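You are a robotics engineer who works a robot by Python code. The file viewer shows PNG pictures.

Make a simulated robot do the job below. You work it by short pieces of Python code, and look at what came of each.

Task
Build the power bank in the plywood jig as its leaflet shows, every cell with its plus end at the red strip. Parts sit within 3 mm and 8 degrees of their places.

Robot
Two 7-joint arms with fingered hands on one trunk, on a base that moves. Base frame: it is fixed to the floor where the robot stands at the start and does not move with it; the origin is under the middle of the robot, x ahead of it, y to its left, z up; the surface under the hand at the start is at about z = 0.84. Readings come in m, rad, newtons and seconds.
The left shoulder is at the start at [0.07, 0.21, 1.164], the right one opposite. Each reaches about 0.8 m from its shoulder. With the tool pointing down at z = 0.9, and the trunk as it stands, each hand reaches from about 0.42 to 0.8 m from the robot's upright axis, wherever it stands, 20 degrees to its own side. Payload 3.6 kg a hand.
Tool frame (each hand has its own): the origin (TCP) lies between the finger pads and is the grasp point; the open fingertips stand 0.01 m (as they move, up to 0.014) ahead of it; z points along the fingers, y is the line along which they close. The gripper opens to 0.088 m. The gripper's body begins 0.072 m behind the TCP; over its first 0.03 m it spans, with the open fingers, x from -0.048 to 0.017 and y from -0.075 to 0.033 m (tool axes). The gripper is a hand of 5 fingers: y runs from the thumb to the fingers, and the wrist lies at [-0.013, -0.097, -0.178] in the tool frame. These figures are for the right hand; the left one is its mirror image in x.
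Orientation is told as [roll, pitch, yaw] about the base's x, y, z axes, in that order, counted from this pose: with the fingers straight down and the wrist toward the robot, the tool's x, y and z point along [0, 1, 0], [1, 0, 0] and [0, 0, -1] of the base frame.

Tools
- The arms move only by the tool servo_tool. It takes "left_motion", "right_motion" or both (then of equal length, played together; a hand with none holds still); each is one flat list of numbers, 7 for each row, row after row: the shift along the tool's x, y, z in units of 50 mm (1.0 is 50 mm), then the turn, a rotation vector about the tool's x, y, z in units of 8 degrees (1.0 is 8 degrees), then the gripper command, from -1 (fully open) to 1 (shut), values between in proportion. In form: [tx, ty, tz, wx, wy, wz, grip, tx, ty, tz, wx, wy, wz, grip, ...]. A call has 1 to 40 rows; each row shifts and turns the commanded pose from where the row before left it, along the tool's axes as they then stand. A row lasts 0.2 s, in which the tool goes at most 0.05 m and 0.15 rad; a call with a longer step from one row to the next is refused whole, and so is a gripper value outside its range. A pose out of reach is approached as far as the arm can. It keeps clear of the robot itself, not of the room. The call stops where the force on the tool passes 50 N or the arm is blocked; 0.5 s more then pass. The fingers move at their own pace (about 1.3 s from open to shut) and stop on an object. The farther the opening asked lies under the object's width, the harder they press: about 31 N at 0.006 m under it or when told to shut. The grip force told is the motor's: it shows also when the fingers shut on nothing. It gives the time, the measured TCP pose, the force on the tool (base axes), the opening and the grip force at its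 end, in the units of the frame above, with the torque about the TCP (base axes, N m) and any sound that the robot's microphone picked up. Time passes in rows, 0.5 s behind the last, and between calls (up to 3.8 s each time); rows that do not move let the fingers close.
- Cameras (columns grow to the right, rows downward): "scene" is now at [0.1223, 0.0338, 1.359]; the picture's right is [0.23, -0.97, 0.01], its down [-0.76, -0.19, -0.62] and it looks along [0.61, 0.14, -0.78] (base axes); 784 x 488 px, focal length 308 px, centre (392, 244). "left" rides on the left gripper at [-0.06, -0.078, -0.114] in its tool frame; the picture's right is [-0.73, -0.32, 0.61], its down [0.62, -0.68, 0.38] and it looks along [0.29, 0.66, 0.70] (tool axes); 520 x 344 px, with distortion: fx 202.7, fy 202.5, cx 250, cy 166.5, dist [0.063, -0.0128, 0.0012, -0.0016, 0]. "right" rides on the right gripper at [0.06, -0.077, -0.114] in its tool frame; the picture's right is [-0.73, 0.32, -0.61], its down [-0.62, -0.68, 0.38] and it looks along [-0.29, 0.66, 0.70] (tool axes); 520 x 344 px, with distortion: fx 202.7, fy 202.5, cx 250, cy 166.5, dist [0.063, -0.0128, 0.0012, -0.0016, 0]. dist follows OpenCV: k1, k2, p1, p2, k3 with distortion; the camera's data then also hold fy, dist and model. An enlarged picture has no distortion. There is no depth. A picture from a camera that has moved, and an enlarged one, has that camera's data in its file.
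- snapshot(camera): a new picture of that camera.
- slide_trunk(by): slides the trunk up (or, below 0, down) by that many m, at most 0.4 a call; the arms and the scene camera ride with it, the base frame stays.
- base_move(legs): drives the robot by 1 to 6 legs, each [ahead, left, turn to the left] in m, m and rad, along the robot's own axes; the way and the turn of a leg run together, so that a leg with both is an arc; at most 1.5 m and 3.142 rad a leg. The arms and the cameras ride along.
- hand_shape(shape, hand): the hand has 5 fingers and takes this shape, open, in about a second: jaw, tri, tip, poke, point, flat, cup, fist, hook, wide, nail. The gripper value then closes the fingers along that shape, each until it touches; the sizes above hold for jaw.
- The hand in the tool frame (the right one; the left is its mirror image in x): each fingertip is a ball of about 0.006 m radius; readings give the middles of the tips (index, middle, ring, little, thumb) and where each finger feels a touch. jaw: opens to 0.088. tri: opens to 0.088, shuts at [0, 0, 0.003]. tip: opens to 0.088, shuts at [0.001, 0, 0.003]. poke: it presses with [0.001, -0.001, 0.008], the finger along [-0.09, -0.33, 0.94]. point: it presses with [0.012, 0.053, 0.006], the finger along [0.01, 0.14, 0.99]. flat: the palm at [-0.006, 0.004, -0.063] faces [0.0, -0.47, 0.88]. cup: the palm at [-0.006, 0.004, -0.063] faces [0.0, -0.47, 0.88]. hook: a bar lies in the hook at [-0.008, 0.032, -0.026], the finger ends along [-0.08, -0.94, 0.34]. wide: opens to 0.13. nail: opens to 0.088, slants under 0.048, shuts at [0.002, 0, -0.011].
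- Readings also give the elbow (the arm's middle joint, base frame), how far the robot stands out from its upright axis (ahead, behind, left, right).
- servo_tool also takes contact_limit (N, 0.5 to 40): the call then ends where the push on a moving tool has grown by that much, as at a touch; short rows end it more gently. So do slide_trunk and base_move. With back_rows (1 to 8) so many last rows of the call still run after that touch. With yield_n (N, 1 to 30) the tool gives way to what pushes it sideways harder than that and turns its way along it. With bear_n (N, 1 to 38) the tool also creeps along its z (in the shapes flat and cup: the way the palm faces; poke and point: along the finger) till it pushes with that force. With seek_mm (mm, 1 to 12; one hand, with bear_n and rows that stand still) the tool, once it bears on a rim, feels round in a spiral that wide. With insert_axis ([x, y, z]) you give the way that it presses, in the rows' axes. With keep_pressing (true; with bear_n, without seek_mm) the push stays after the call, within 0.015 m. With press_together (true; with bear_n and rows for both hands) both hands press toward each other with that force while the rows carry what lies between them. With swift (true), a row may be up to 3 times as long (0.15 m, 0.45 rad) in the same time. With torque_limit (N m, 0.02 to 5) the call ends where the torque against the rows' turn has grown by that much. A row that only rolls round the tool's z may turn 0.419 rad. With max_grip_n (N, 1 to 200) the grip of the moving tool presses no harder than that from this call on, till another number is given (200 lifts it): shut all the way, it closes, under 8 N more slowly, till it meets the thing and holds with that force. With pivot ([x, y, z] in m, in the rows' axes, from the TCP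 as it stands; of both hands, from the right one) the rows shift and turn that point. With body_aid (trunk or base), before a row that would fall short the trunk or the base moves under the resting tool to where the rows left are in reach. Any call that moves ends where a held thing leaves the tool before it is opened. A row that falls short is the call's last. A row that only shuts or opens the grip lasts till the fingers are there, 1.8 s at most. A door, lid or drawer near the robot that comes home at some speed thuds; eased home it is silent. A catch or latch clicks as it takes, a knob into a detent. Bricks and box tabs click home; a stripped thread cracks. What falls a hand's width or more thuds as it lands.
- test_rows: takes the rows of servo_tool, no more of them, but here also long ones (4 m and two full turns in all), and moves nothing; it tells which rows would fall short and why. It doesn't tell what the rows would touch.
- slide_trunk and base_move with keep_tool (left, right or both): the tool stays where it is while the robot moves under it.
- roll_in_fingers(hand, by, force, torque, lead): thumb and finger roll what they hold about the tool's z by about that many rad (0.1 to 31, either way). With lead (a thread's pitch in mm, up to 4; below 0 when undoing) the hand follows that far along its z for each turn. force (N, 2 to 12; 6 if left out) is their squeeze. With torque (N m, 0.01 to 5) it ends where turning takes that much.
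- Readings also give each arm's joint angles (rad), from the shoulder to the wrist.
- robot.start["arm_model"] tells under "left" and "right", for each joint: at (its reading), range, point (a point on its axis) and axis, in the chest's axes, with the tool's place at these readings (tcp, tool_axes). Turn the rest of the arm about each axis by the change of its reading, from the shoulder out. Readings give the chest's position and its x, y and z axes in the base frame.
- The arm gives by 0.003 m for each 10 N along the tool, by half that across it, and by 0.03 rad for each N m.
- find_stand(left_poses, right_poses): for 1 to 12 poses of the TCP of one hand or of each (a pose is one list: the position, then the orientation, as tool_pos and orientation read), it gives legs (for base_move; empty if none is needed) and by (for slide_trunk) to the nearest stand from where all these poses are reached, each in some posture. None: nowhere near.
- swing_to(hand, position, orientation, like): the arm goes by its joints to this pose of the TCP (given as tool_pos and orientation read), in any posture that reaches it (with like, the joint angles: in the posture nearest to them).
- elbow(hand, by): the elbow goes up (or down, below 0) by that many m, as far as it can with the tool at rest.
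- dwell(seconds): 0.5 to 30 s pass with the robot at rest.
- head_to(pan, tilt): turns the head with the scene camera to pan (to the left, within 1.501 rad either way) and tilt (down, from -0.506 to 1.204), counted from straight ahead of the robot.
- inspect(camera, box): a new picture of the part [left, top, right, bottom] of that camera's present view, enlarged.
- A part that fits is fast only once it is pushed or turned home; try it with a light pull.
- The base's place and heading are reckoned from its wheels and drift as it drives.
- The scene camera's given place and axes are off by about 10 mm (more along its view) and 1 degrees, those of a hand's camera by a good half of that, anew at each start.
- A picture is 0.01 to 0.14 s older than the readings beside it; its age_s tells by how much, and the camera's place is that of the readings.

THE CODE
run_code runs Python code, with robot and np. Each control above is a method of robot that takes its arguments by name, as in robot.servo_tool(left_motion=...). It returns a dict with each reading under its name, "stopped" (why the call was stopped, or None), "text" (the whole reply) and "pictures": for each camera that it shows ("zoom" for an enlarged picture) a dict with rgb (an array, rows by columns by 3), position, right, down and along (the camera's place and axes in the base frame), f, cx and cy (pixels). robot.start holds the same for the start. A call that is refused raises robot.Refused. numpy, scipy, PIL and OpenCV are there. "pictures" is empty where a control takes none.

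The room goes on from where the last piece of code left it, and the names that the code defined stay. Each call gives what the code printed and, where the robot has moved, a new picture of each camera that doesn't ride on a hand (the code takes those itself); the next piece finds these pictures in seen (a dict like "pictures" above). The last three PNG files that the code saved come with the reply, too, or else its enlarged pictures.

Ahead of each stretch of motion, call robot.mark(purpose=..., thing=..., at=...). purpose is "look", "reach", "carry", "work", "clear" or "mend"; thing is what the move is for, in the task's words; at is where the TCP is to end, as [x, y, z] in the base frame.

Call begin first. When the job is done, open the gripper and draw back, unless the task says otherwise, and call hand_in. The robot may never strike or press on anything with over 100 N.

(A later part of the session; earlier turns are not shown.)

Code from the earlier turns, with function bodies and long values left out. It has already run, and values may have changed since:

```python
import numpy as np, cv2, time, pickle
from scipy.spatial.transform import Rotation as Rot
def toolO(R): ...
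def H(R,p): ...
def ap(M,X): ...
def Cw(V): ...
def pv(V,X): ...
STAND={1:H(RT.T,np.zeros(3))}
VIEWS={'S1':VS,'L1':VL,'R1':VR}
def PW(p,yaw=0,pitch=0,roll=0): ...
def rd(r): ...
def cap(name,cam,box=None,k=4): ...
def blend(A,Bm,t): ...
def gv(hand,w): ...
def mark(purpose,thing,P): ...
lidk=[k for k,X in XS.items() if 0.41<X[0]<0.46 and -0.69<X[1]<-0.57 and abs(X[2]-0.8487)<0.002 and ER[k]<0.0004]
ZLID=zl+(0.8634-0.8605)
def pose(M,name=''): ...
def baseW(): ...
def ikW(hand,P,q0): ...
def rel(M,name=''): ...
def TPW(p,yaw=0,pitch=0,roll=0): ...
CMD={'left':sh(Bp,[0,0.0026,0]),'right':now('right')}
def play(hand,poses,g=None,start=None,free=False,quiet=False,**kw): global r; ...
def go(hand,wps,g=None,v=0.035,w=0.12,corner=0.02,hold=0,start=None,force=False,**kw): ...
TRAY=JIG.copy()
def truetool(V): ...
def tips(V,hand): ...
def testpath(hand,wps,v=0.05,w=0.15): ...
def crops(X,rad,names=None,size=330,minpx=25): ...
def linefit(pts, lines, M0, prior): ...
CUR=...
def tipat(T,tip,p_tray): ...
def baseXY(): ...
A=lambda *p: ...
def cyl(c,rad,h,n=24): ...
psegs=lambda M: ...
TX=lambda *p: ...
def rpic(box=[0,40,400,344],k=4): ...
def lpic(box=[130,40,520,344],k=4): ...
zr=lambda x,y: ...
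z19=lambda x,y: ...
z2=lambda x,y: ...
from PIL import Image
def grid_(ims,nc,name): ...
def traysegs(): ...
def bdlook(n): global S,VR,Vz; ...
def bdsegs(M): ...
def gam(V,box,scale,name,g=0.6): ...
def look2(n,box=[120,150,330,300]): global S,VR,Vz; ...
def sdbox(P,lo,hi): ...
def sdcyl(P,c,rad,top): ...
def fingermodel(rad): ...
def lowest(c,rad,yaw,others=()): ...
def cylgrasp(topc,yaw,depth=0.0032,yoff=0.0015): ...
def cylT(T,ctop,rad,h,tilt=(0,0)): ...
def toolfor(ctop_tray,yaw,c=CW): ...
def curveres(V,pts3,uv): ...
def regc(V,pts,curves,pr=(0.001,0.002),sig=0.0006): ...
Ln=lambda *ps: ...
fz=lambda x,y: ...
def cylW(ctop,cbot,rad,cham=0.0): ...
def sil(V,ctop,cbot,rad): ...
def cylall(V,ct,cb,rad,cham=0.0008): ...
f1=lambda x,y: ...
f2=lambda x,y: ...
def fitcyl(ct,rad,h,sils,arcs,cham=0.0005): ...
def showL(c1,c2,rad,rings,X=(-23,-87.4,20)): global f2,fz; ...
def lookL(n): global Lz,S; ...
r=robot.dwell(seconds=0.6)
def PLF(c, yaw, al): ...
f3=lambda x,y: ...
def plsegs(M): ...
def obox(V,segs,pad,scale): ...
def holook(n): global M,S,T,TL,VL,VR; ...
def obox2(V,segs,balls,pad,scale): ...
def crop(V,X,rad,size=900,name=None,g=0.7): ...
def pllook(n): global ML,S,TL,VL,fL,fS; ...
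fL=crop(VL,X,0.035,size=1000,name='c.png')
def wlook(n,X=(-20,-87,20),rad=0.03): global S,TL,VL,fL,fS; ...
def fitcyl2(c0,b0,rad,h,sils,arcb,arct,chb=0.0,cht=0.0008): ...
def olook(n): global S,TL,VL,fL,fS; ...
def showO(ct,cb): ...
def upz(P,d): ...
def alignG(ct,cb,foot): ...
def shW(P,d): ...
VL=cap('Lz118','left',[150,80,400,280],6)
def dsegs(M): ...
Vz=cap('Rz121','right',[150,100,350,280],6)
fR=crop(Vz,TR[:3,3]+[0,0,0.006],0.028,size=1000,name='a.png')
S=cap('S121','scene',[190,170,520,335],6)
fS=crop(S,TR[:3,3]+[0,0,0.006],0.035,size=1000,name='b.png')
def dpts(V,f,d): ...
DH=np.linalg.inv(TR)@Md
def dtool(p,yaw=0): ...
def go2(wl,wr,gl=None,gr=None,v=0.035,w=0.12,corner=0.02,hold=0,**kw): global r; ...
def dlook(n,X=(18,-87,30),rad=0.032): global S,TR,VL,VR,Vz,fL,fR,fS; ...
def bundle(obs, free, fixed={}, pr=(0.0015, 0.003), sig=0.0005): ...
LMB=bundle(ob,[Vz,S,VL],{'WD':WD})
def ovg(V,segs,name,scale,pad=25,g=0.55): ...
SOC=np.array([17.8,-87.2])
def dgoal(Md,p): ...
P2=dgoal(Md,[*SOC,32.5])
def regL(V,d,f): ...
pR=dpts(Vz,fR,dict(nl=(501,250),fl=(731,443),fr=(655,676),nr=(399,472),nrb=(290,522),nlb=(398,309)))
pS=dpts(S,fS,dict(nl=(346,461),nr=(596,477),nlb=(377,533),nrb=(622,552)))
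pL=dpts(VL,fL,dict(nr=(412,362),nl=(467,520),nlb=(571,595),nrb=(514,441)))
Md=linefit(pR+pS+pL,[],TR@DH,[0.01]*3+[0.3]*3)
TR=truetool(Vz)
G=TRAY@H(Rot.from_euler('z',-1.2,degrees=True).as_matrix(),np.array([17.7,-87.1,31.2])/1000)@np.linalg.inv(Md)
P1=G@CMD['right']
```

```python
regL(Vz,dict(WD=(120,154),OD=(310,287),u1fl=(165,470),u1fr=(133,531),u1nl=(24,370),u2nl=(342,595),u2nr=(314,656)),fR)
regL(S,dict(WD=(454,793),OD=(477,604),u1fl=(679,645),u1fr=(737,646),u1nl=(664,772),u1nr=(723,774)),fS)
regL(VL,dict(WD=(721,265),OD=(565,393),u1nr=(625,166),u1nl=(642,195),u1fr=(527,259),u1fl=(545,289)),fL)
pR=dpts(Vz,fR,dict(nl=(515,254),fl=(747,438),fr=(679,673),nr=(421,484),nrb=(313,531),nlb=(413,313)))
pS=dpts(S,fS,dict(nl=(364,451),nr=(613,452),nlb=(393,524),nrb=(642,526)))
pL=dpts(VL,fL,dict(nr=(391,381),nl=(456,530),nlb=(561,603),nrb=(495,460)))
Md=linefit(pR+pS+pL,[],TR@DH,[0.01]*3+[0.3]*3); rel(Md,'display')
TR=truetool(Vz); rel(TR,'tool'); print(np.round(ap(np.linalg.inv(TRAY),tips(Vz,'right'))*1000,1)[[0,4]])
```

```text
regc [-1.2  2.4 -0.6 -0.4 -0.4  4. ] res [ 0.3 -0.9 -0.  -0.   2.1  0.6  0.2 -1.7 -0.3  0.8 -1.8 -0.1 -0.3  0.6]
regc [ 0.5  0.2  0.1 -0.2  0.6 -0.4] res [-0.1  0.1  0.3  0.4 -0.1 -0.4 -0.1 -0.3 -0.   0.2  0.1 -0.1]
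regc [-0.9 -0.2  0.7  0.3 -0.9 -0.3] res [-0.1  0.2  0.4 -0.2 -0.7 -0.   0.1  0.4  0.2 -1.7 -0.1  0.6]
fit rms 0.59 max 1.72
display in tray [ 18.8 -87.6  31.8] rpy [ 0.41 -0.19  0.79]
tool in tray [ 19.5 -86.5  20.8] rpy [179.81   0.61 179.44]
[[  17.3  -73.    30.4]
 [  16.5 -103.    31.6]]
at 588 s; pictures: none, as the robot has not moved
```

```python
P1=shW(CMD['right'],(-0.8,0.5,-0.9))
play('right',[blend(CMD['right'],P1,0.5),P1,P1,P1,P1],g=[1,1,1,1,gv('right',0.026)])
print(r['right_fingertips'],[l for l in r['text'].split('\n') if 'heard' in l])
dlook(125,(18,-87,18))
```

```text
right at [ 366.  -436.3  871. ] rpy [-0.8 -0.1 89.4] w 24.6 f 0.0 F [ 0.3 -0.4  0. ] err [-1.8  2.   0.6] mm [-0.19 -0.2   0.2 ] deg | stopped: None
    right joints allow a turn about the tool's z of: [0.698, -1.571]
[[0.001, 0.0195, -0.0107], [-0.0073, -0.0026, -0.0401], [-0.0207, -0.006, -0.0487], [-0.0305, -0.0067, -0.053], [0.0016, -0.02, -0.0109]] []
reg R147 4 mrad med 0.06 max 0.10 dx [-1.2  0.9 -1.2 -0.6  0.1  0.9]
R147
tool in tray [ 18.7 -86.8  20.5] rpy [179.87   0.73 179.58]
reg S125 17 mrad med 0.32 max 0.85 dx [ 0.5 -0.1  0.4 -0.6  0.1 -0.8]
at 591 s; pictures: scene, a.png, b.png, c.png
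```

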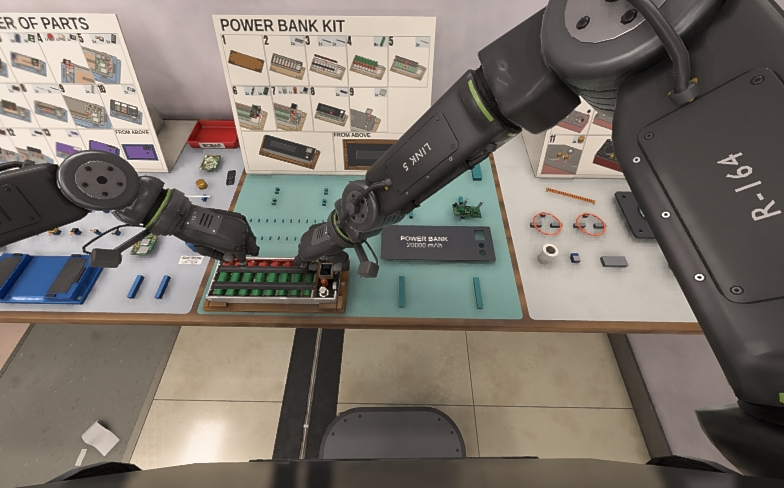

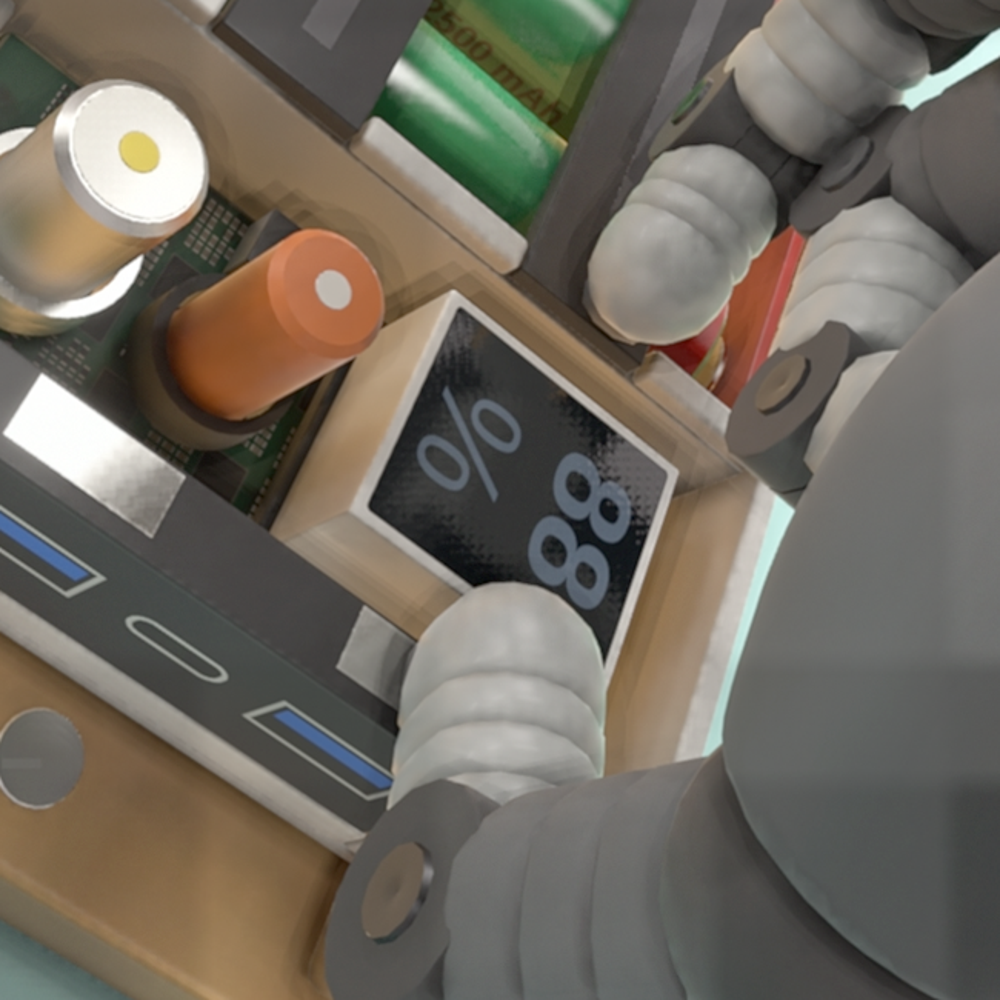

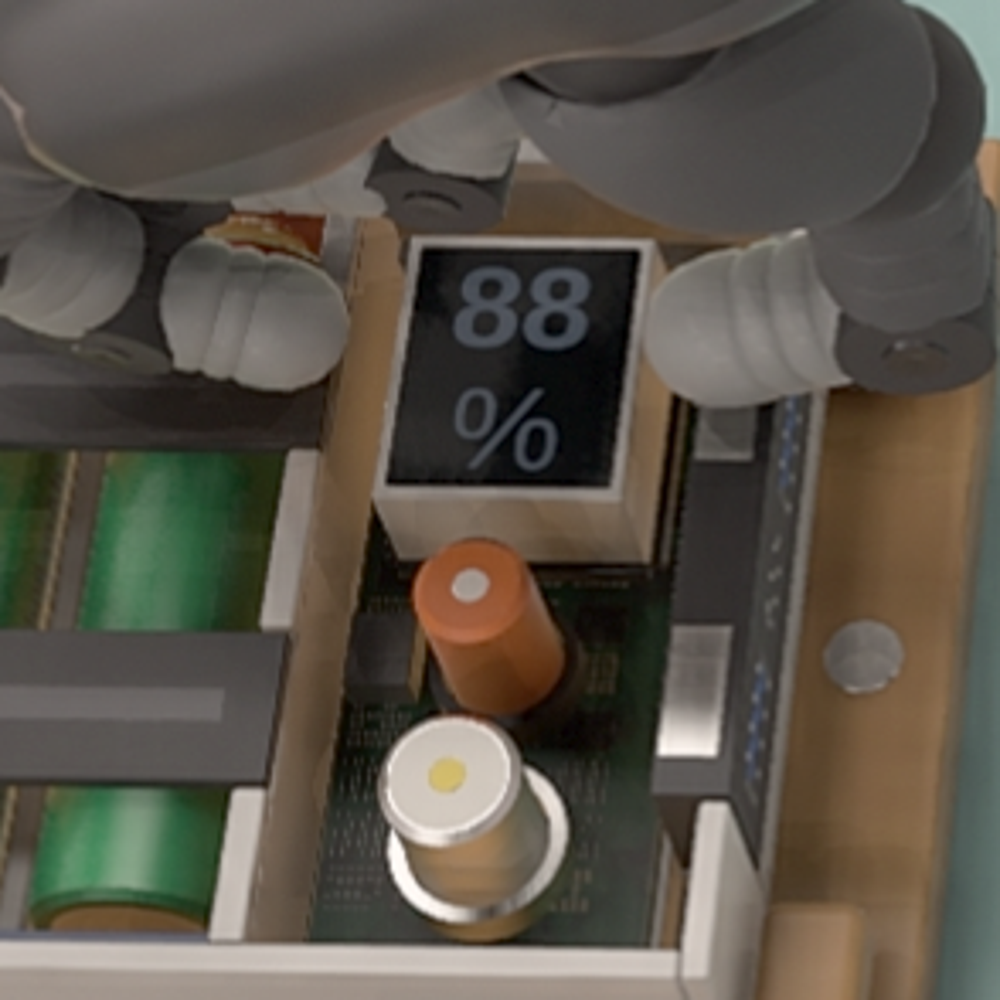

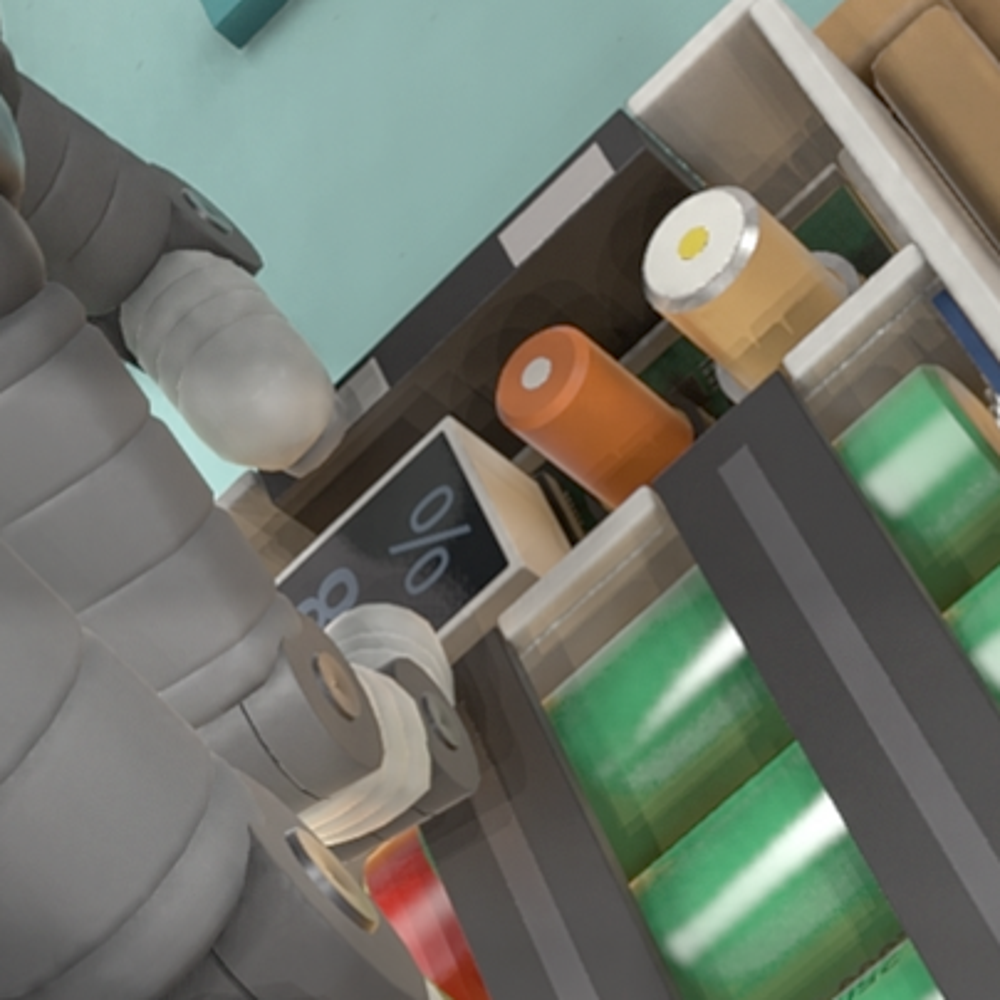

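```python
regL(Vz,dict(WD=(139,151),OD=(333,289),u1fl=(187,475),u1fr=(152,537),u1nl=(43,372),u2nl=(365,605),u2nr=(336,667)),fR)
regL(S,dict(WD=(447,775),OD=(470,585),u1fl=(672,626),u1fr=(730,627),u1nl=(657,754),u1nr=(716,756)),fS)
regL(VL,dict(WD=(693,243),OD=(536,372),u1nr=(596,143),u1nl=(613,172),u1fr=(498,238),u1fl=(516,267)),fL)
pR=dpts(Vz,fR,dict(nl=(453,289),fl=(680,471),nr=(351,510)))
pS=dpts(S,fS,dict(nl=(375,497),nr=(622,499),fl=(411,237),fr=(654,239)))
pL=dpts(VL,fL,dict(nr=(448,416),nl=(521,564)))
Md=linefit(pR+pS+pL,[],TRAY@H(np.eye(3),np.array([0.018,-0.087,0.021])),[0.01]*3+[0.3]*3); rel(Md,'display')
TR=truetool(Vz); rel(TR,'tool'); TL=truetool(VL); rel(TL,'left tool'); rel(CMD['left'],'left cmd')
```

```text
regc [-1.6  1.3 -0.6  0.6 -0.5 -0.1] res [ 1.  -0.3 -0.  -0.3  0.   1.   0.8 -0.9 -1.7  1.  -1.7 -0.8  0.4  0.4]
regc [ 0.6  0.2 -0.2 -0.2  0.6 -0.4] res [-0.5  0.1 -0.   0.4  0.  -0.3  0.1 -0.3  0.   0.2  0.3 -0.1]
regc [-0.8 -0.1  0.2  0.3 -1.1 -0. ] res [ 0.   0.2  0.4 -0.3 -0.5 -0.   0.4  0.5 -0.1 -2.4 -0.3  0.7]
fit rms 0.27 max 0.78
display in tray [ 17.7 -87.   21. ] rpy [-0.36 -0.33  0.09]
tool in tray [ 18.6 -86.7  19.7] rpy [179.87   0.72 179.68]
left tool in tray [ 0.7 38.6 72.6] rpy [179.89  -0.21   0.8 ]
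left cmd in tray [ 0. 35. 75.] rpy [180.   0.   1.]
at 591 s; pictures: none, as the robot has not moved
```

```python
Sl=cap('S126','scene',[370,205,510,315],6); Sl['dx']=S['dx'].copy(); Image.fromarray(np.clip((Sl['img']/255.)**0.7*255,0,255).astype(np.uint8)).save('a.png')
Sf=cap('S126f','scene',[225,85,395,175],6); Image.fromarray(Sf['img']).save('b.png')
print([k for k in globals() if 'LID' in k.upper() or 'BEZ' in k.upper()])
import glob; print(sorted(glob.glob('*.png'))[:80])
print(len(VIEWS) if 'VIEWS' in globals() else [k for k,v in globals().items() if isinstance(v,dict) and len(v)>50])
```

```text
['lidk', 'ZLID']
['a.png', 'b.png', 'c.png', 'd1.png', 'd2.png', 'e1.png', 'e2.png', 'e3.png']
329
at 591 s; pictures: a.png, b.png
```

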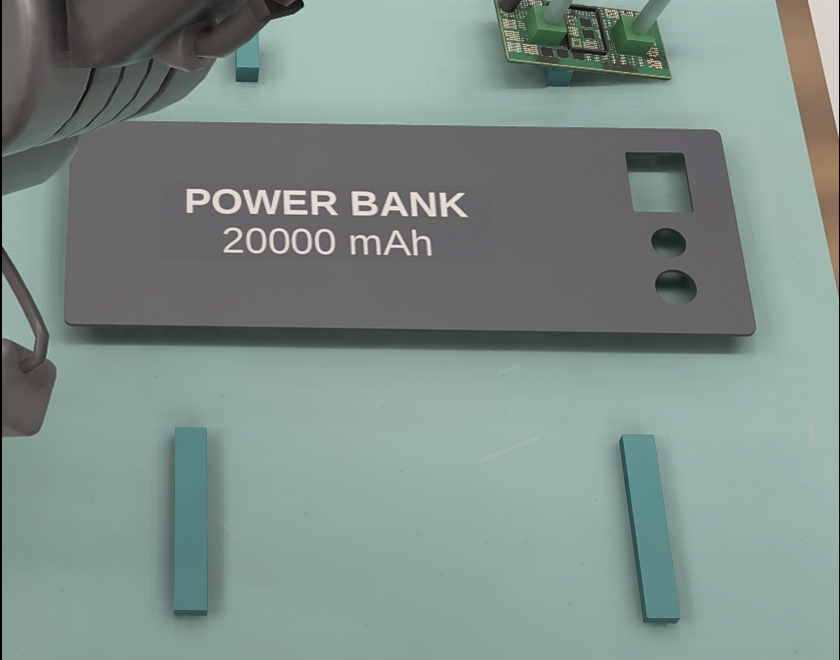

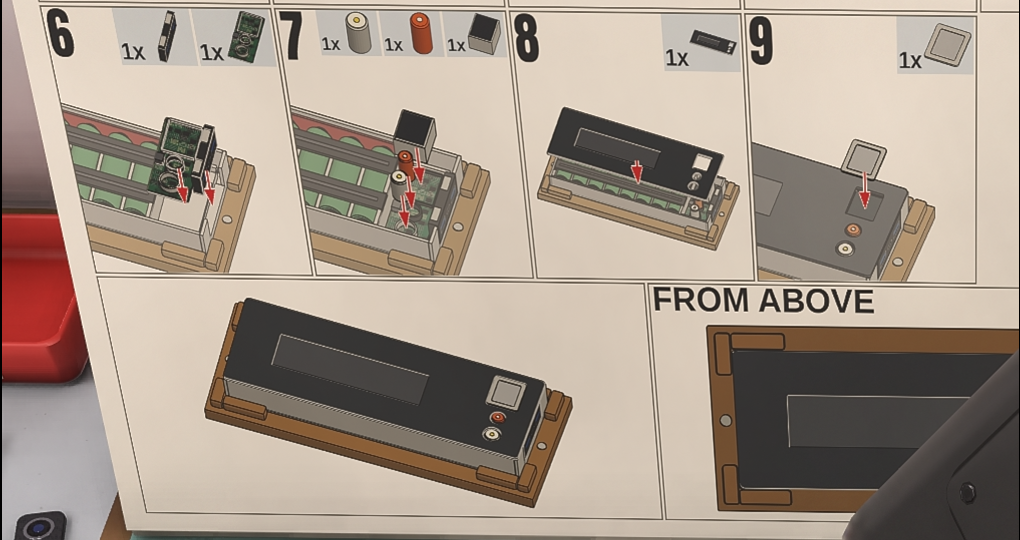

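```python
print(lidk if not callable(lidk) else 'fn',ZLID)
VLf=cap('Lf126','left',None); VLf['dx']=VL['dx'].copy(); Image.fromarray(VLf['img']).resize((1040,688)).save('a.png')
VLl=cap('Ll126','left',[120,30,290,200],6); VLl['dx']=VL['dx'].copy(); Image.fromarray(np.clip((VLl['img']/255.)**0.7*255,0,255).astype(np.uint8)).save('b.png')
print(np.round(baseW()[:3,3],3), np.round(Rot.from_matrix(baseW()[:3,:3]).as_euler('xyz',degrees=True),2))
ql=np.array(r['left_joint angles']); qr=np.array(r['right_joint angles']); print(ql,qr)
for hand,q0s in (('left',[ql,[0.3,0.3,-0.5,1.5,0.5,-0.5,0],[0.6,0.8,-1.0,1.9,1.2,-0.5,0.5]]),('right',[qr,[1.3,0.63,-1.51,1.48,1.65,-0.87,-0.5],[0.6,0.8,-1.0,1.9,1.2,-0.5,0.5]])):
    for nm,p in (('lid',(0.446,-0.65,0.851)),('lid+30',(0.446,-0.62,0.851)),('lid-30',(0.446,-0.68,0.851)),('tray',(0.3485,-0.352,0.876)),('tray-30',(0.3485,-0.382,0.876)),('trayup',(0.3485,-0.352,0.92))):
        res=[ikW(hand,PW(p,0),np.array(q0)) for q0 in q0s]; b=max(res,key=lambda t:t[1]); print(hand,nm,np.round(b[0],2),round(float(b[1]),2))
```

```text
[('S1', np.float64(1363.1), np.float64(1041.3)), ('S1', np.float64(1462.9), np.float64(1044.3)), ('S1', np.float64(1441.4), np.float64(1047.3)), ('S1', np.float64(1496.0), np.float64(1046.8)), ('S1', np.float64(1390.4), np.float64(1042.6)), ('S1', np.float64(1571.0), np.float64(1045.4)), ('S1', np.float64(1470.1), np.float64(1068.7)), ('S1', np.float64(1499.7), np.float64(1072.2)), ('S1', np.float64(1434.1), np.float64(1068.3)), ('S1', np.float64(1523.4), np.float64(1047.0)), ('S1', np.float64(1417.2), np.float64(1080.0)), ('S1', np.float64(1399.6), np.float64(1069.0)), ('S1', np.float64(1527.8), np.float64(1074.6)), ('S1', np.float64(1413.2), np.float64(1052.2)), ('S1', np.float64(1546.7), np.float64(1071.6)), ('S1',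 np.float64(1540.0), np.float64(1039.9)), ('S1', np.float64(1364.1), np.float64(1044.4)), ('S1', np.float64(1462.7), np.float64(1044.9)), ('S1', np.float64(1495.5), np.float64(1047.2)), ('S1', np.float64(1441.7), np.float64(1045.9)), ('S1', np.float64(1390.7), np.float64(1042.4)), ('S1', np.float64(1571.3), np.float64(1045.4)), ('S1', np.float64(1523.9), np.float64(1048.4)), ('S1', np.float64(1499.2), np.float64(1072.6)), ('S1', np.float64(1417.0), np.float64(1080.0)), ('S1', np.float64(1470.1), np.float64(1069.1)), ('S1', np.float64(1528.2), np.float64(1075.0)), ('S1', np.float64(1434.4), np.float64(1068.9)), ('S1', np.float64(1400.2), np.float64(1068.8)), ('S1', np.float64(1414.1), np.float64(1051.2)), ('S1', np.float64(1549.3), np.float64(1072.8)), ('S1', np.float64(1547.1), np.float64(1051.8)), ('S2', np.float64(1425.7), np.float64(1207.8)), ('S2', np.float64(1538.0), np.float64(1211.4)), ('S2', np.float64(1575.1), np.float64(1215.8)), ('S2', np.float64(1512.6), np.float64(1219.4)), ('S2', np.float64(1660.0), np.float64(1212.3)), ('S2', np.float64(1605.7), np.float64(1216.0)), ('S2', np.float64(1576.7), np.float64(1246.3)), ('S2', np.float64(1544.6), np.float64(1255.9)), ('S2', np.float64(1523.0), np.float64(1241.7)), ('S2', np.float64(1609.4), np.float64(1250.7)), ('S2', np.float64(1480.5), np.float64(1220.6)), ('S2', np.float64(1625.9), np.float64(1206.5)), ('S2', np.float64(1633.5), np.float64(1246.7)), ('S1', np.float64(1452.9), np.float64(1080.2))] 0.8510128555408976
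[-0.029 -0.564  1.197] [-0.09  0.11  1.34]
[ 1.52   1.342 -1.834  2.039  2.018 -0.934 -1.14 ] [ 1.897 -0.098 -2.454  1.726 -0.333  0.01   2.197]
left lid [ 1.61 -0.04 -2.14  1.68  0.83 -1.19  2.03] 0.22
left lid+30 [ 1.62  0.05 -2.15  1.77  0.79 -1.19  2.04] 0.23
left lid-30 [ 1.58 -0.12 -2.11  1.58  0.87 -1.2   2.  ] 0.21
left tray [ 0.3   1.15 -0.82  2.47  0.35 -1.31  1.17] 0.04
left tray-30 [ 0.86  1.13 -1.45  2.47  0.33 -1.35  1.44] 0.04
left trayup [ 0.75  1.27 -1.16  2.51  0.5  -1.33  1.3 ] -0.09
right lid [ 1.6   0.53 -2.18  2.06  0.58 -1.19  1.94] 0.22
right lid+30 [ 1.63  0.41 -2.2   2.01  0.63 -1.19  2.01] 0.22
right lid-30 [ 1.56  0.66 -2.14  2.1   0.53 -1.18  1.86] 0.23
right tray [ 1.56 -0.4  -2.03  1.47  1.   -1.41  2.11] -0.13
right tray-30 [ 1.68 -0.4  -2.1   1.6   1.06 -1.35  2.22] 0.0
right trayup [ 1.73 -0.4  -1.99  1.53  1.14 -1.4   2.12] -0.14
at 591 s; pictures: a.png, b.png
```

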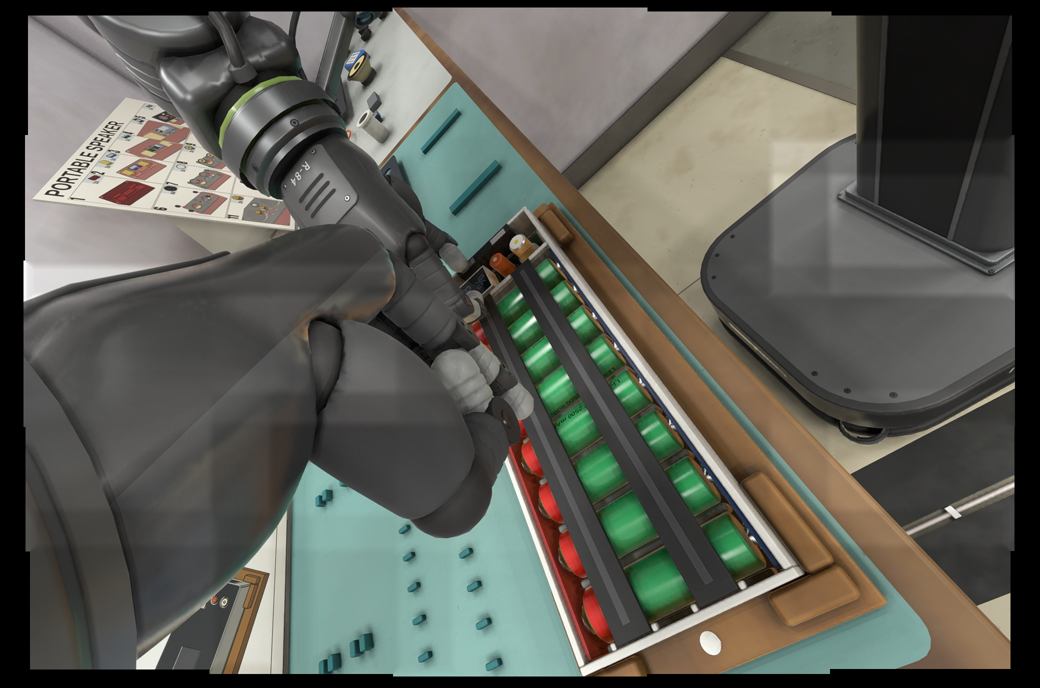

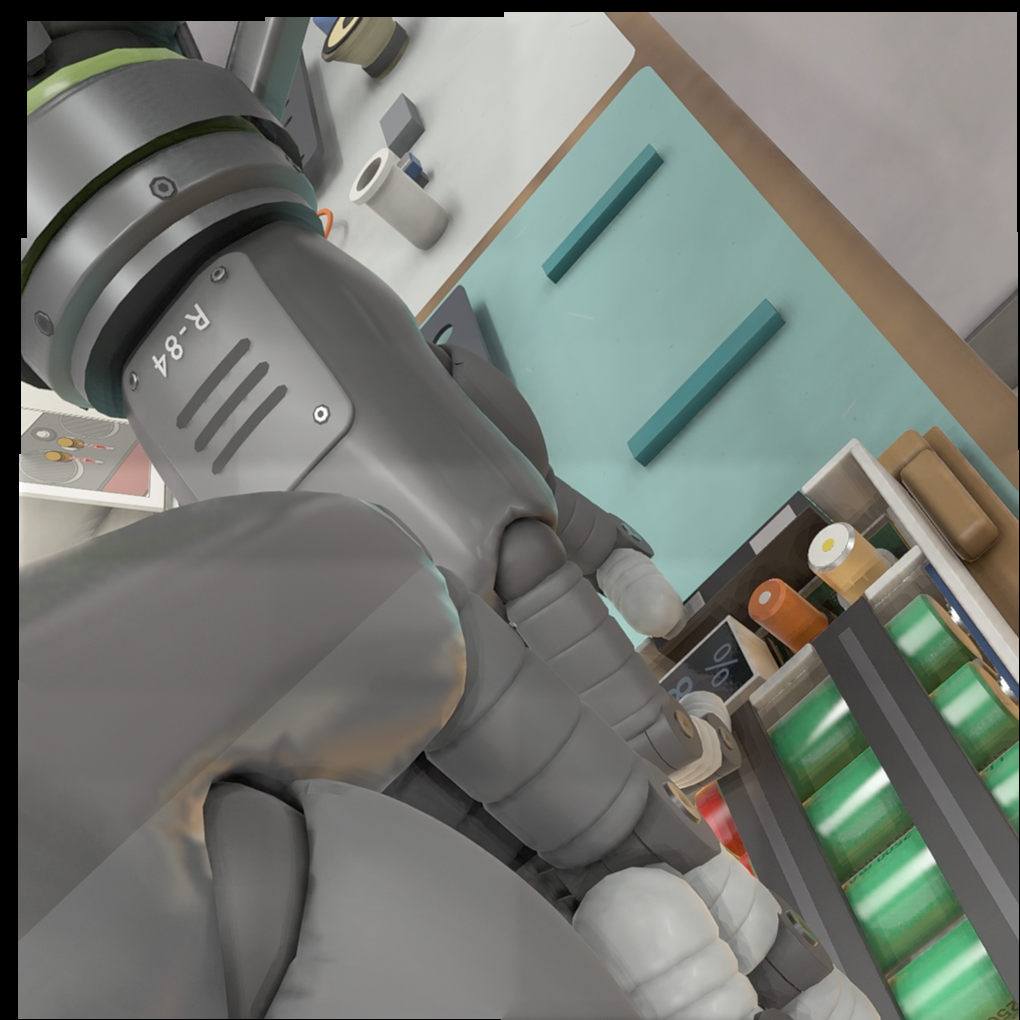

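```python
def marg(hand,P,q0s,d=(0,0,0)):
    Q=P.copy(); Q[:3,3]-=np.array(d); res=[ikW(hand,Q,np.array(q0)) for q0 in q0s]; b=max(res,key=lambda t:t[1]); return b
QL=[[1.61,-0.04,-2.14,1.68,0.83,-1.19,2.03],[0.86,1.13,-1.45,2.4,0.33,-1.3,1.44]]; QR=[[1.6,0.53,-2.18,2.06,0.58,-1.19,1.94],[1.68,-0.3,-2.1,1.6,1.06,-1.3,2.2]]
for hand,Q0 in (('left',QL),('right',QR)):
  for d in [(0,0,0),(0,0,0.04),(0,0,0.08),(0,0,0.12),(0,0,0.16),(0,0,-0.04),(-0.05,0,0),(0,0.06,0),(0,0.12,0),(-0.03,0.12,0)]:
    for off in (0,-0.03):
        print(hand,d,off,[round(float(marg(hand,PW((p[0],p[1]+off,p[2]),0),Q0,d)[1]),2) for p in [(0.446,-0.65,0.851),(0.446,-0.65,0.90),(0.40,-0.5,0.91),(0.3485,-0.352,0.91),(0.3485,-0.352,0.876)]])
print(np.round(robot.start['arm_model']['left']['range'],2).tolist())
```

```text
left (0, 0, 0) 0 [0.23, 0.25, 0.2, -0.06, 0.04]
left (0, 0, 0) -0.03 [0.22, 0.24, 0.21, -0.07, 0.04]
left (0, 0, 0.04) 0 [0.22, 0.24, 0.17, 0.06, 0.14]
left (0, 0, 0.04) -0.03 [0.21, 0.22, 0.19, 0.05, 0.13]
left (0, 0, 0.08) 0 [0.22, 0.22, 0.16, 0.15, 0.24]
left (0, 0, 0.08) -0.03 [0.21, 0.21, 0.16, 0.15, 0.23]
left (0, 0, 0.12) 0 [0.24, 0.22, 0.16, 0.26, 0.36]
left (0, 0, 0.12) -0.03 [0.23, 0.21, 0.15, 0.24, 0.28]
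left (0, 0, 0.16) 0 [0.3, 0.23, 0.18, 0.38, 0.44]
left (0, 0, 0.16) -0.03 [0.29, 0.22, 0.17, 0.29, 0.35]
left (0, 0, -0.04) 0 [0.25, 0.28, 0.2, -0.18, -0.08]
left (0, 0, -0.04) -0.03 [0.24, 0.26, 0.25, -0.2, -0.09]
left (-0.05, 0, 0) 0 [0.28, 0.28, 0.25, 0.15, 0.2]
left (-0.05, 0, 0) -0.03 [0.26, 0.27, 0.25, 0.14, 0.2]
left (0, 0.06, 0) 0 [0.2, 0.2, 0.23, -0.04, 0.05]
left (0, 0.06, 0) -0.03 [0.13, 0.13, 0.24, 0.01, 0.07]
left (0, 0.12, 0) 0 [0.06, 0.05, 0.24, 0.04, 0.1]
left (0, 0.12, 0) -0.03 [-0.1, -0.09, 0.23, 0.09, 0.12]
left (-0.03, 0.12, 0) 0 [0.06, 0.06, 0.26, 0.14, 0.14]
left (-0.03, 0.12, 0) -0.03 [-0.16, -0.11, 0.25, 0.18, 0.15]
right (0, 0, 0) 0 [0.21, 0.22, 0.23, -0.14, -0.13]
right (0, 0, 0) -0.03 [0.23, 0.23, 0.23, 0.0, 0.0]
right (0, 0, 0.04) 0 [0.22, 0.22, 0.2, -0.13, -0.11]
right (0, 0, 0.04) -0.03 [0.24, 0.23, 0.2, 0.0, 0.0]
right (0, 0, 0.08) 0 [0.25, 0.22, 0.18, -0.11, -0.08]
right (0, 0, 0.08) -0.03 [0.28, 0.24, 0.18, 0.0, 0.02]
right (0, 0, 0.12) 0 [0.29, 0.24, 0.16, -0.07, 0.0]
right (0, 0, 0.12) -0.03 [0.33, 0.27, 0.16, 0.02, 0.04]
right (0, 0, 0.16) 0 [0.35, 0.28, 0.15, 0.0, 0.03]
right (0, 0, 0.16) -0.03 [0.39, 0.32, 0.15, 0.04, 0.05]
right (0, 0, -0.04) 0 [0.22, 0.24, 0.26, -0.13, -0.14]
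right (0, 0, -0.04) -0.03 [0.22, 0.23, 0.27, 0.01, 0.0]
right (-0.05, 0, 0) 0 [0.3, 0.29, 0.26, -0.04, -0.03]
right (-0.05, 0, 0) -0.03 [0.32, 0.3, 0.26, 0.06, 0.06]
right (0, 0.06, 0) 0 [0.25, 0.24, 0.23, 0.06, 0.05]
right (0, 0.06, 0) -0.03 [0.29, 0.26, 0.21, 0.11, 0.11]
right (0, 0.12, 0) 0 [0.35, 0.29, 0.2, 0.17, 0.15]
right (0, 0.12, 0) -0.03 [0.37, 0.29, 0.18, 0.2, 0.16]
right (-0.03, 0.12, 0) 0 [0.4, 0.36, 0.22, 0.2, 0.18]
right (-0.03, 0.12, 0) -0.03 [0.46, 0.4, 0.21, 0.22, 0.19]
[[-1.15, 2.97], [-0.4, 2.57], [-2.57, 2.57], [0.03, 2.51], [-2.86, 2.86], [-1.41, 1.41], [-3.0, 3.0]]
at 591 s; pictures: none, as the robot has not moved
```

```python
for k in (STAND if isinstance(STAND,dict) else range(len(STAND))): pose(STAND[k],'stand %s'%k)
X=np.array([0.68,-0.668,0.854]); cand=[]
for n,V in VIEWS.items():
    try:
        Xc=ap(np.linalg.inv(Cw(V)),X); p=pv(V,X); h,w=V['img'].shape[:2]
        if Xc[2]>0 and 20<p[0]<w-20 and 20<p[1]<h-20: cand.append((V['K'][0,0]/Xc[2]/1000,n))
    except Exception as e: pass
cand.sort(reverse=True); print([(round(a,1),n) for a,n in cand[:40]])
```

```text
stand 1 [0. 0. 0.] rpy [  0.     0.   -17.36]
stand 2 [ 1.1 -0.2 -0. ] rpy [ -0.    -0.   -17.44]
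stand 3 [ 2.  -0.9 -0. ] rpy [ -0.05  -0.02 -17.73]
stand 4 [ 1.4 -2.5  0.4] rpy [ -0.02  -0.01 -18.22]
stand 5 [7.  1.6 0.4] rpy [  0.01  -0.04 -18.94]
[(np.float64(5.7), 'Rz121'), (np.float64(4.2), 'R142'), (np.float64(4.0), 'R141'), (np.float64(3.8), 'R143'), (np.float64(3.6), 'R106'), (np.float64(3.6), 'R105'), (np.float64(3.5), 'R107'), (np.float64(3.5), 'R108'), (np.float64(3.5), 'R117'), (np.float64(3.5), 'R104'), (np.float64(3.4), 'R136'), (np.float64(3.4), 'R140'), (np.float64(2.6), 'R36'), (np.float64(2.6), 'R37'), (np.float64(2.5), 'S56'), (np.float64(2.5), 'S69'), (np.float64(2.3), 'Ll126'), (np.float64(2.3), 'S2'), (np.float64(2.3), 'S19'), (np.float64(2.1), 'R125'), (np.float64(2.1), 'R124'), (np.float64(2.1), 'R126'), (np.float64(2.0), 'R123'), (np.float64(1.9), 'S1'), (np.float64(1.9), 'L132'), (np.float64(1.9), 'L134'), (np.float64(1.9), 'L135'), (np.float64(1.8), 'R1'), (np.float64(1.8), 'L130'), (np.float64(1.8), 'R2'), (np.float64(1.8), 'L1'), (np.float64(1.7), 'S46'), (np.float64(1.7), 'S57'), (np.float64(1.7), 'S51'), (np.float64(1.7), 'S30'), (np.float64(1.6), 'L2'), (np.float64(1.6), 'S37'), (np.float64(1.6), 'L15'), (np.float64(1.6), 'Lf126'), (np.float64(1.5), 'L128')]
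at 591 s; pictures: none, as the robot has not moved
```

```python
cs=crops(X,0.045,names=[n for a,n in cand[:40]],size=330)
grid_(cs[:16],4).save('a.png'); print(len(cs))
```

```text
Traceback (most recent call last):
  File "code326", line 2, in <module>
    grid_(cs[:16],4).save('a.png'); print(len(cs))
    ~~~~~^^^^^^^^^^^
TypeError: grid_() missing 1 required positional argument: 'name'
at 591 s; pictures: none, as the robot has not moved
```

```python
grid_(cs[:20],5,'a.png'); print(len(cs))
```

```text
40
at 591 s; pictures: a.png
```

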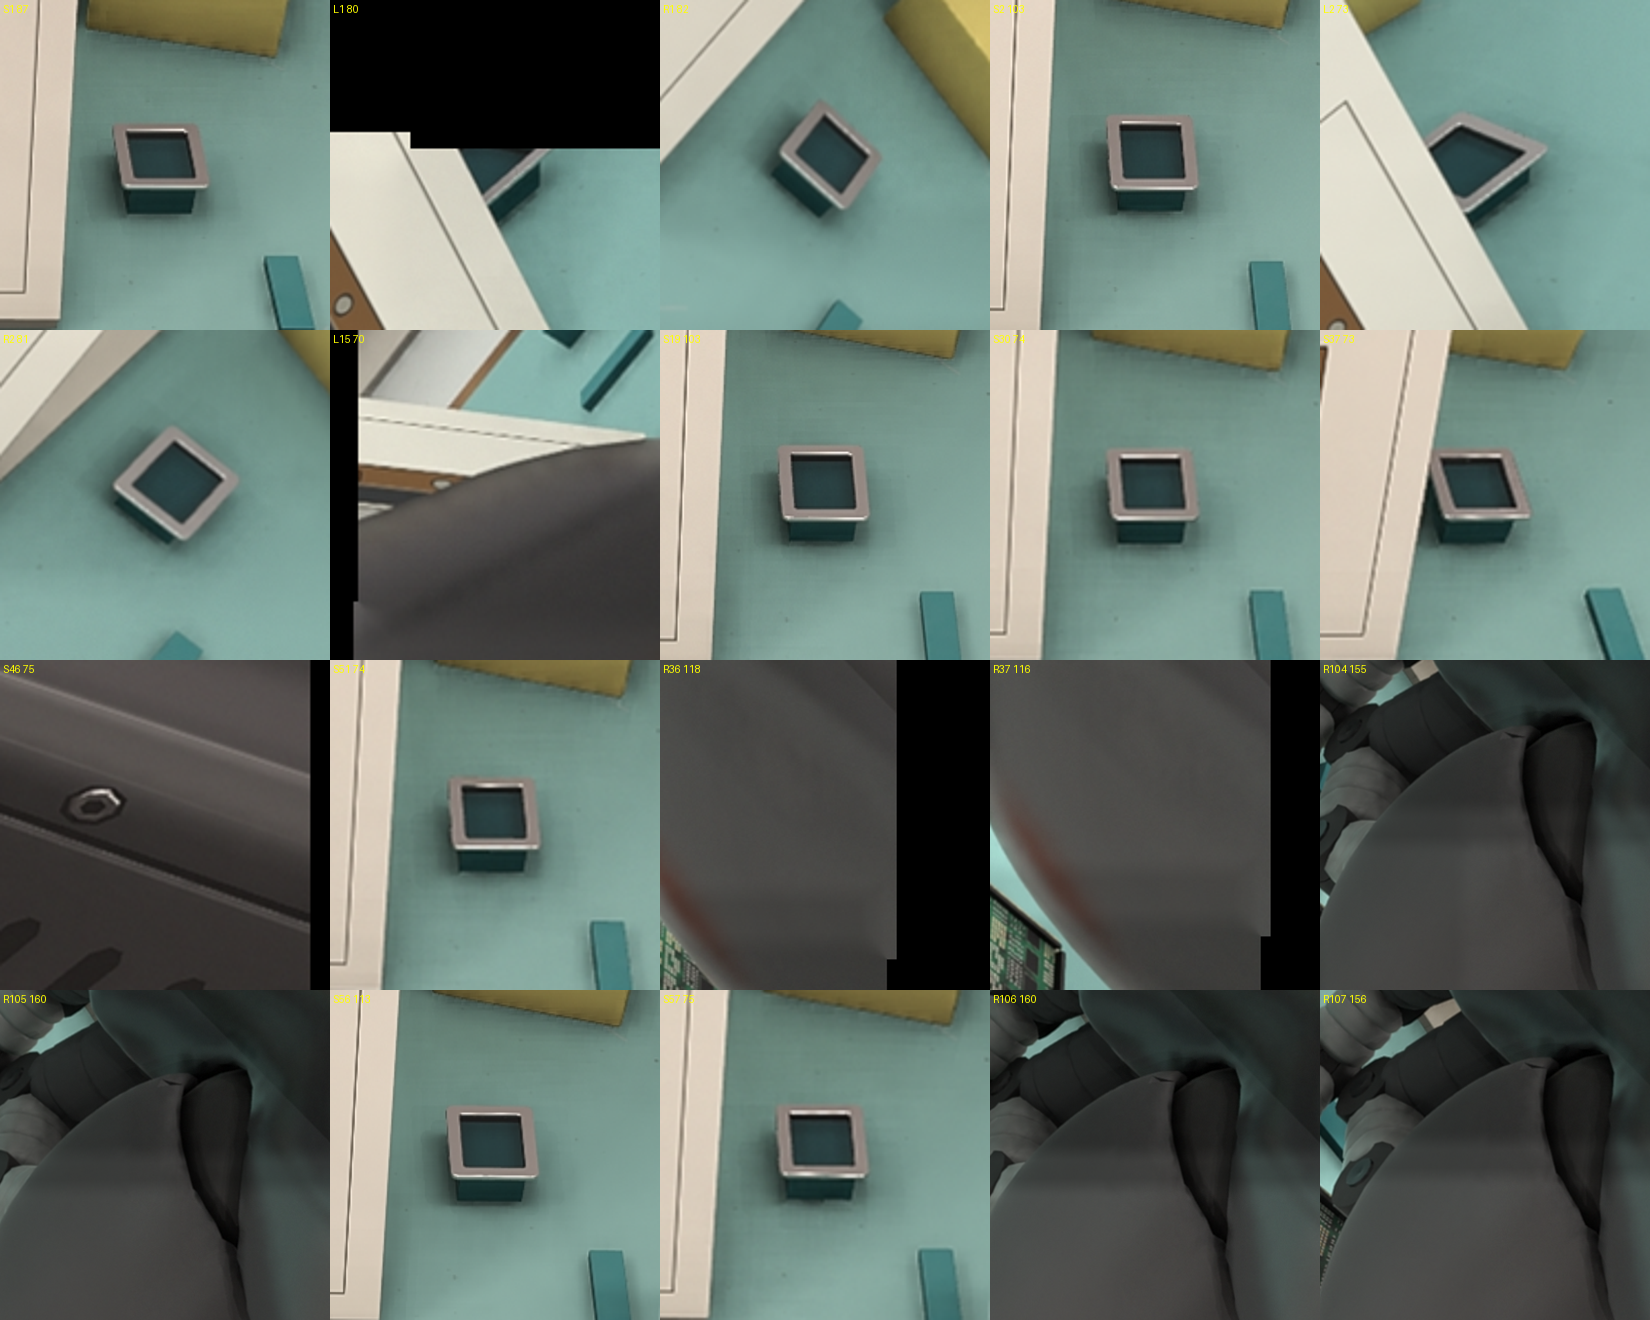

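```python
QR2=QR+[[0.9,0.3,-1.0,0.9,0.3,-1.0,0.9],[1.5,0.2,-2.0,0.8,0.4,-0.9,1.9]]
print('pitch sign test',np.round(PW((0,0,0),0,-15)[:3,2],2))
for d in [(0,0,0),(0,0.08,0),(0,0.11,0),(0.03,0.11,0),(0,0.11,-0.05),(0.03,0.11,-0.03),(0.05,0.13,0)]:
    a=[round(float(marg('right',PW(p,0),QR2,d)[1]),2) for p in [(0.446,-0.65,0.851),(0.40,-0.5,0.91),(0.3485,-0.352,0.91),(0.3485,-0.352,0.876)]]
    b=[[round(float(marg('right',PW(p,0,pt),QR2,d)[1]),2) for p in [(0.68,-0.668,0.85),(0.68,-0.668,0.89),(0.366,-0.44,0.90),(0.366,-0.44,0.872)]] for pt in (0,-8,-15)]
    print(d,'lid',a,'bezel',b)
seen_b=set()
for n,V in VIEWS.items():
    if V['cam']=='scene':
        k=tuple(np.round(Cw(V)[:2,3],2))
        if k not in seen_b: seen_b.add(k); print(n,np.round(Cw(V)[:3,3],3),end='; ')
```

```text
pitch sign test [ 0.26  0.   -0.97]
(0, 0, 0) lid [0.21, 0.23, -0.14, -0.13] bezel [[0.45, 0.55, 0.13, 0.13], [0.61, 0.63, 0.06, 0.05], [0.66, 0.62, -0.02, 0.03]]
(0, 0.08, 0) lid [0.28, 0.22, 0.09, 0.09] bezel [[0.54, 0.62, 0.2, 0.18], [0.68, 0.69, 0.12, 0.09], [0.7, 0.71, 0.08, 0.14]]
(0, 0.11, 0) lid [0.33, 0.2, 0.15, 0.14] bezel [[0.54, 0.63, 0.2, 0.18], [0.68, 0.71, 0.12, 0.09], [0.69, 0.7, 0.12, 0.17]]
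(0.03, 0.11, 0) lid [0.27, 0.18, 0.1, 0.09] bezel [[0.69, 0.64, 0.18, 0.15], [0.69, 0.68, 0.08, 0.09], [0.69, 0.68, 0.13, 0.19]]
(0, 0.11, -0.05) lid [0.28, 0.23, 0.18, 0.16] bezel [[0.64, 0.62, 0.25, 0.22], [0.71, 0.67, 0.18, 0.15], [0.7, 0.69, 0.1, 0.06]]
(0.03, 0.11, -0.03) lid [0.21, 0.15, 0.12, 0.1] bezel [[0.66, 0.61, 0.21, 0.18], [0.69, 0.64, 0.13, 0.09], [0.69, 0.65, 0.06, 0.13]]
(0.05, 0.13, 0) lid [0.2, 0.09, 0.1, 0.08] bezel [[0.69, 0.64, 0.15, 0.12], [0.68, 0.67, 0.06, 0.12], [0.68, 0.68, 0.14, 0.2]]
S1 [ 0.035 -0.515  1.349]; S2 [ 0.093 -0.567  1.434]; S37 [ 0.078 -0.359  1.373]; S46 [0.108 0.22  1.37 ]; S51 [ 0.112 -0.565  1.372]; S80 [ 0.112 -0.565  1.367];
at 591 s; pictures: none, as the robot has not moved
```

```python
for d in [(0,0,0.06),(0,0,0.08),(0,0,0.10),(0,0,0.12)]:
    a=[round(float(marg('left',PW(p,0),QL,d)[1]),2) for p in [(0.446,-0.65,0.855),(0.446,-0.65,0.89),(0.40,-0.5,0.90),(0.3485,-0.352,0.90),(0.3485,-0.352,0.88)]]
    b=[[round(float(marg('right',PW(p,0,pt),QR2,d)[1]),2) for p in [(0.68,-0.668,0.845),(0.68,-0.668,0.89),(0.366,-0.44,0.90),(0.366,-0.44,0.868)]] for pt in (0,-8)]
    print(d,'lid',a,'bezel',b)
def bp(P):
    Pb=np.linalg.inv(STAND[CUR])@P; return [float(x) for x in Pb[:3,3]]+[float(x) for x in toolO(Pb[:3,:3])]
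print(robot.find_stand(left_poses=[bp(PW(p,0)) for p in [(0.446,-0.65,0.855),(0.446,-0.65,0.89),(0.3485,-0.352,0.90),(0.3485,-0.352,0.88)]],right_poses=[bp(PW(p,0)) for p in [(0.68,-0.668,0.845),(0.366,-0.44,0.90),(0.366,-0.44,0.868)]])['text'][:400])
print(robot.find_stand(right_poses=[bp(PW(p,0)) for p in [(0.446,-0.65,0.855),(0.446,-0.65,0.89),(0.3485,-0.352,0.90),(0.3485,-0.352,0.88),(0.68,-0.668,0.845),(0.366,-0.44,0.90),(0.366,-0.44,0.868)]])['text'][:400])
```

```text
(0, 0, 0.06) lid [0.22, 0.22, 0.16, 0.13, 0.18] bezel [[0.19, 0.39, 0.12, 0.11], [0.38, 0.55, 0.04, 0.08]]
(0, 0, 0.08) lid [0.22, 0.22, 0.16, 0.18, 0.23] bezel [[0.05, 0.32, 0.11, 0.1], [0.28, 0.48, 0.06, 0.11]]
(0, 0, 0.1) lid [0.22, 0.22, 0.16, 0.23, 0.29] bezel [[-0.26, 0.22, 0.11, 0.1], [0.14, 0.4, 0.09, 0.14]]
(0, 0, 0.12) lid [0.24, 0.22, 0.16, 0.29, 0.35] bezel [[-0.1, 0.09, 0.1, 0.11], [-0.1, 0.3, 0.12, 0.16]]
legs: [[0.15, -0.075, 0.0], [0.0, 0.0, 0.524]]
by: 0.1
legs: [[0.075, 0.075, 0.0]]
by: 0.0
at 591 s; pictures: scene
```

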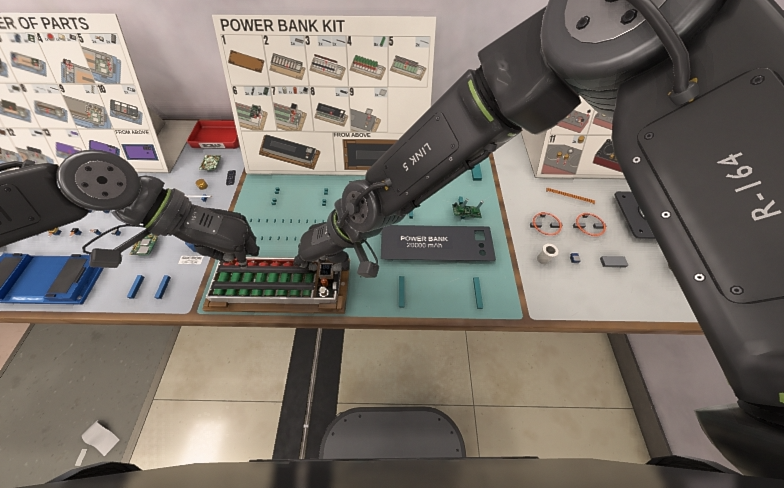

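```python
CMD['left']=TL.copy(); CMD['right']=TR.copy()
tipL=np.array([-0.0017,0.0011,0.0032])
PL1=tipat(TPW([0,0,0],-89),tipL,[17.7,-87,33]); 
wl=[TPW([5,-10,68],-89),upz(PL1,0.02),PL1]
wr=[upz(TR,0.04),PW((0.48,-0.60,0.93),50),PW((0.625,-0.685,0.915),0)]
testpath('right',wr); testpath('left',wl)
mark('reach','display',PL1)
go2(wl,wr,gr=gv('right',0.036),v=0.03,w=0.12,corner=0.025)
print(r['right_joint angles'])
wlook(127,(12,-87,26),0.035)
```

```text
12 every row is in reach
3 every row is in reach
left at [ 367.1 -439.   888.5] rpy [  0.1  -0.2 -89.4] w 0.1 f 0.1 F [0.7 0.5 1.2] err [-0.6 -0.8  1.6] mm [-0.17 -0.1  -0.2 ] deg | stopped: None
    left joints allow a turn about the tool's z of: [2.793, -1.571]
    right joints allow a turn about the tool's z of: [1.396, -0.349]
right at [ 623.5 -684.6  914.3] rpy [0.4 0.1 0.1] w 37.0 f 0.2 F [ 0.9 -0.4  0.3] err [-1.5  0.4 -0.7] mm [0.4  0.08 0.09] deg | stopped: None
    left joints allow a turn about the tool's z of: [2.793, -1.571]
    right joints allow a turn about the tool's z of: [1.396, -0.349]
[1.698, 0.45, -2.14, 1.382, 1.091, -0.773, 1.309]
tool in tray [ 20.5 -86.7  36.8] rpy [179.88  -0.17   0.89]
tips [[18.6, -87.2, 33.0], [27.3, -84.0, 76.8], [15.7, -83.5, 71.2]]
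at 594 s; pictures: scene, b.png, c.png
```

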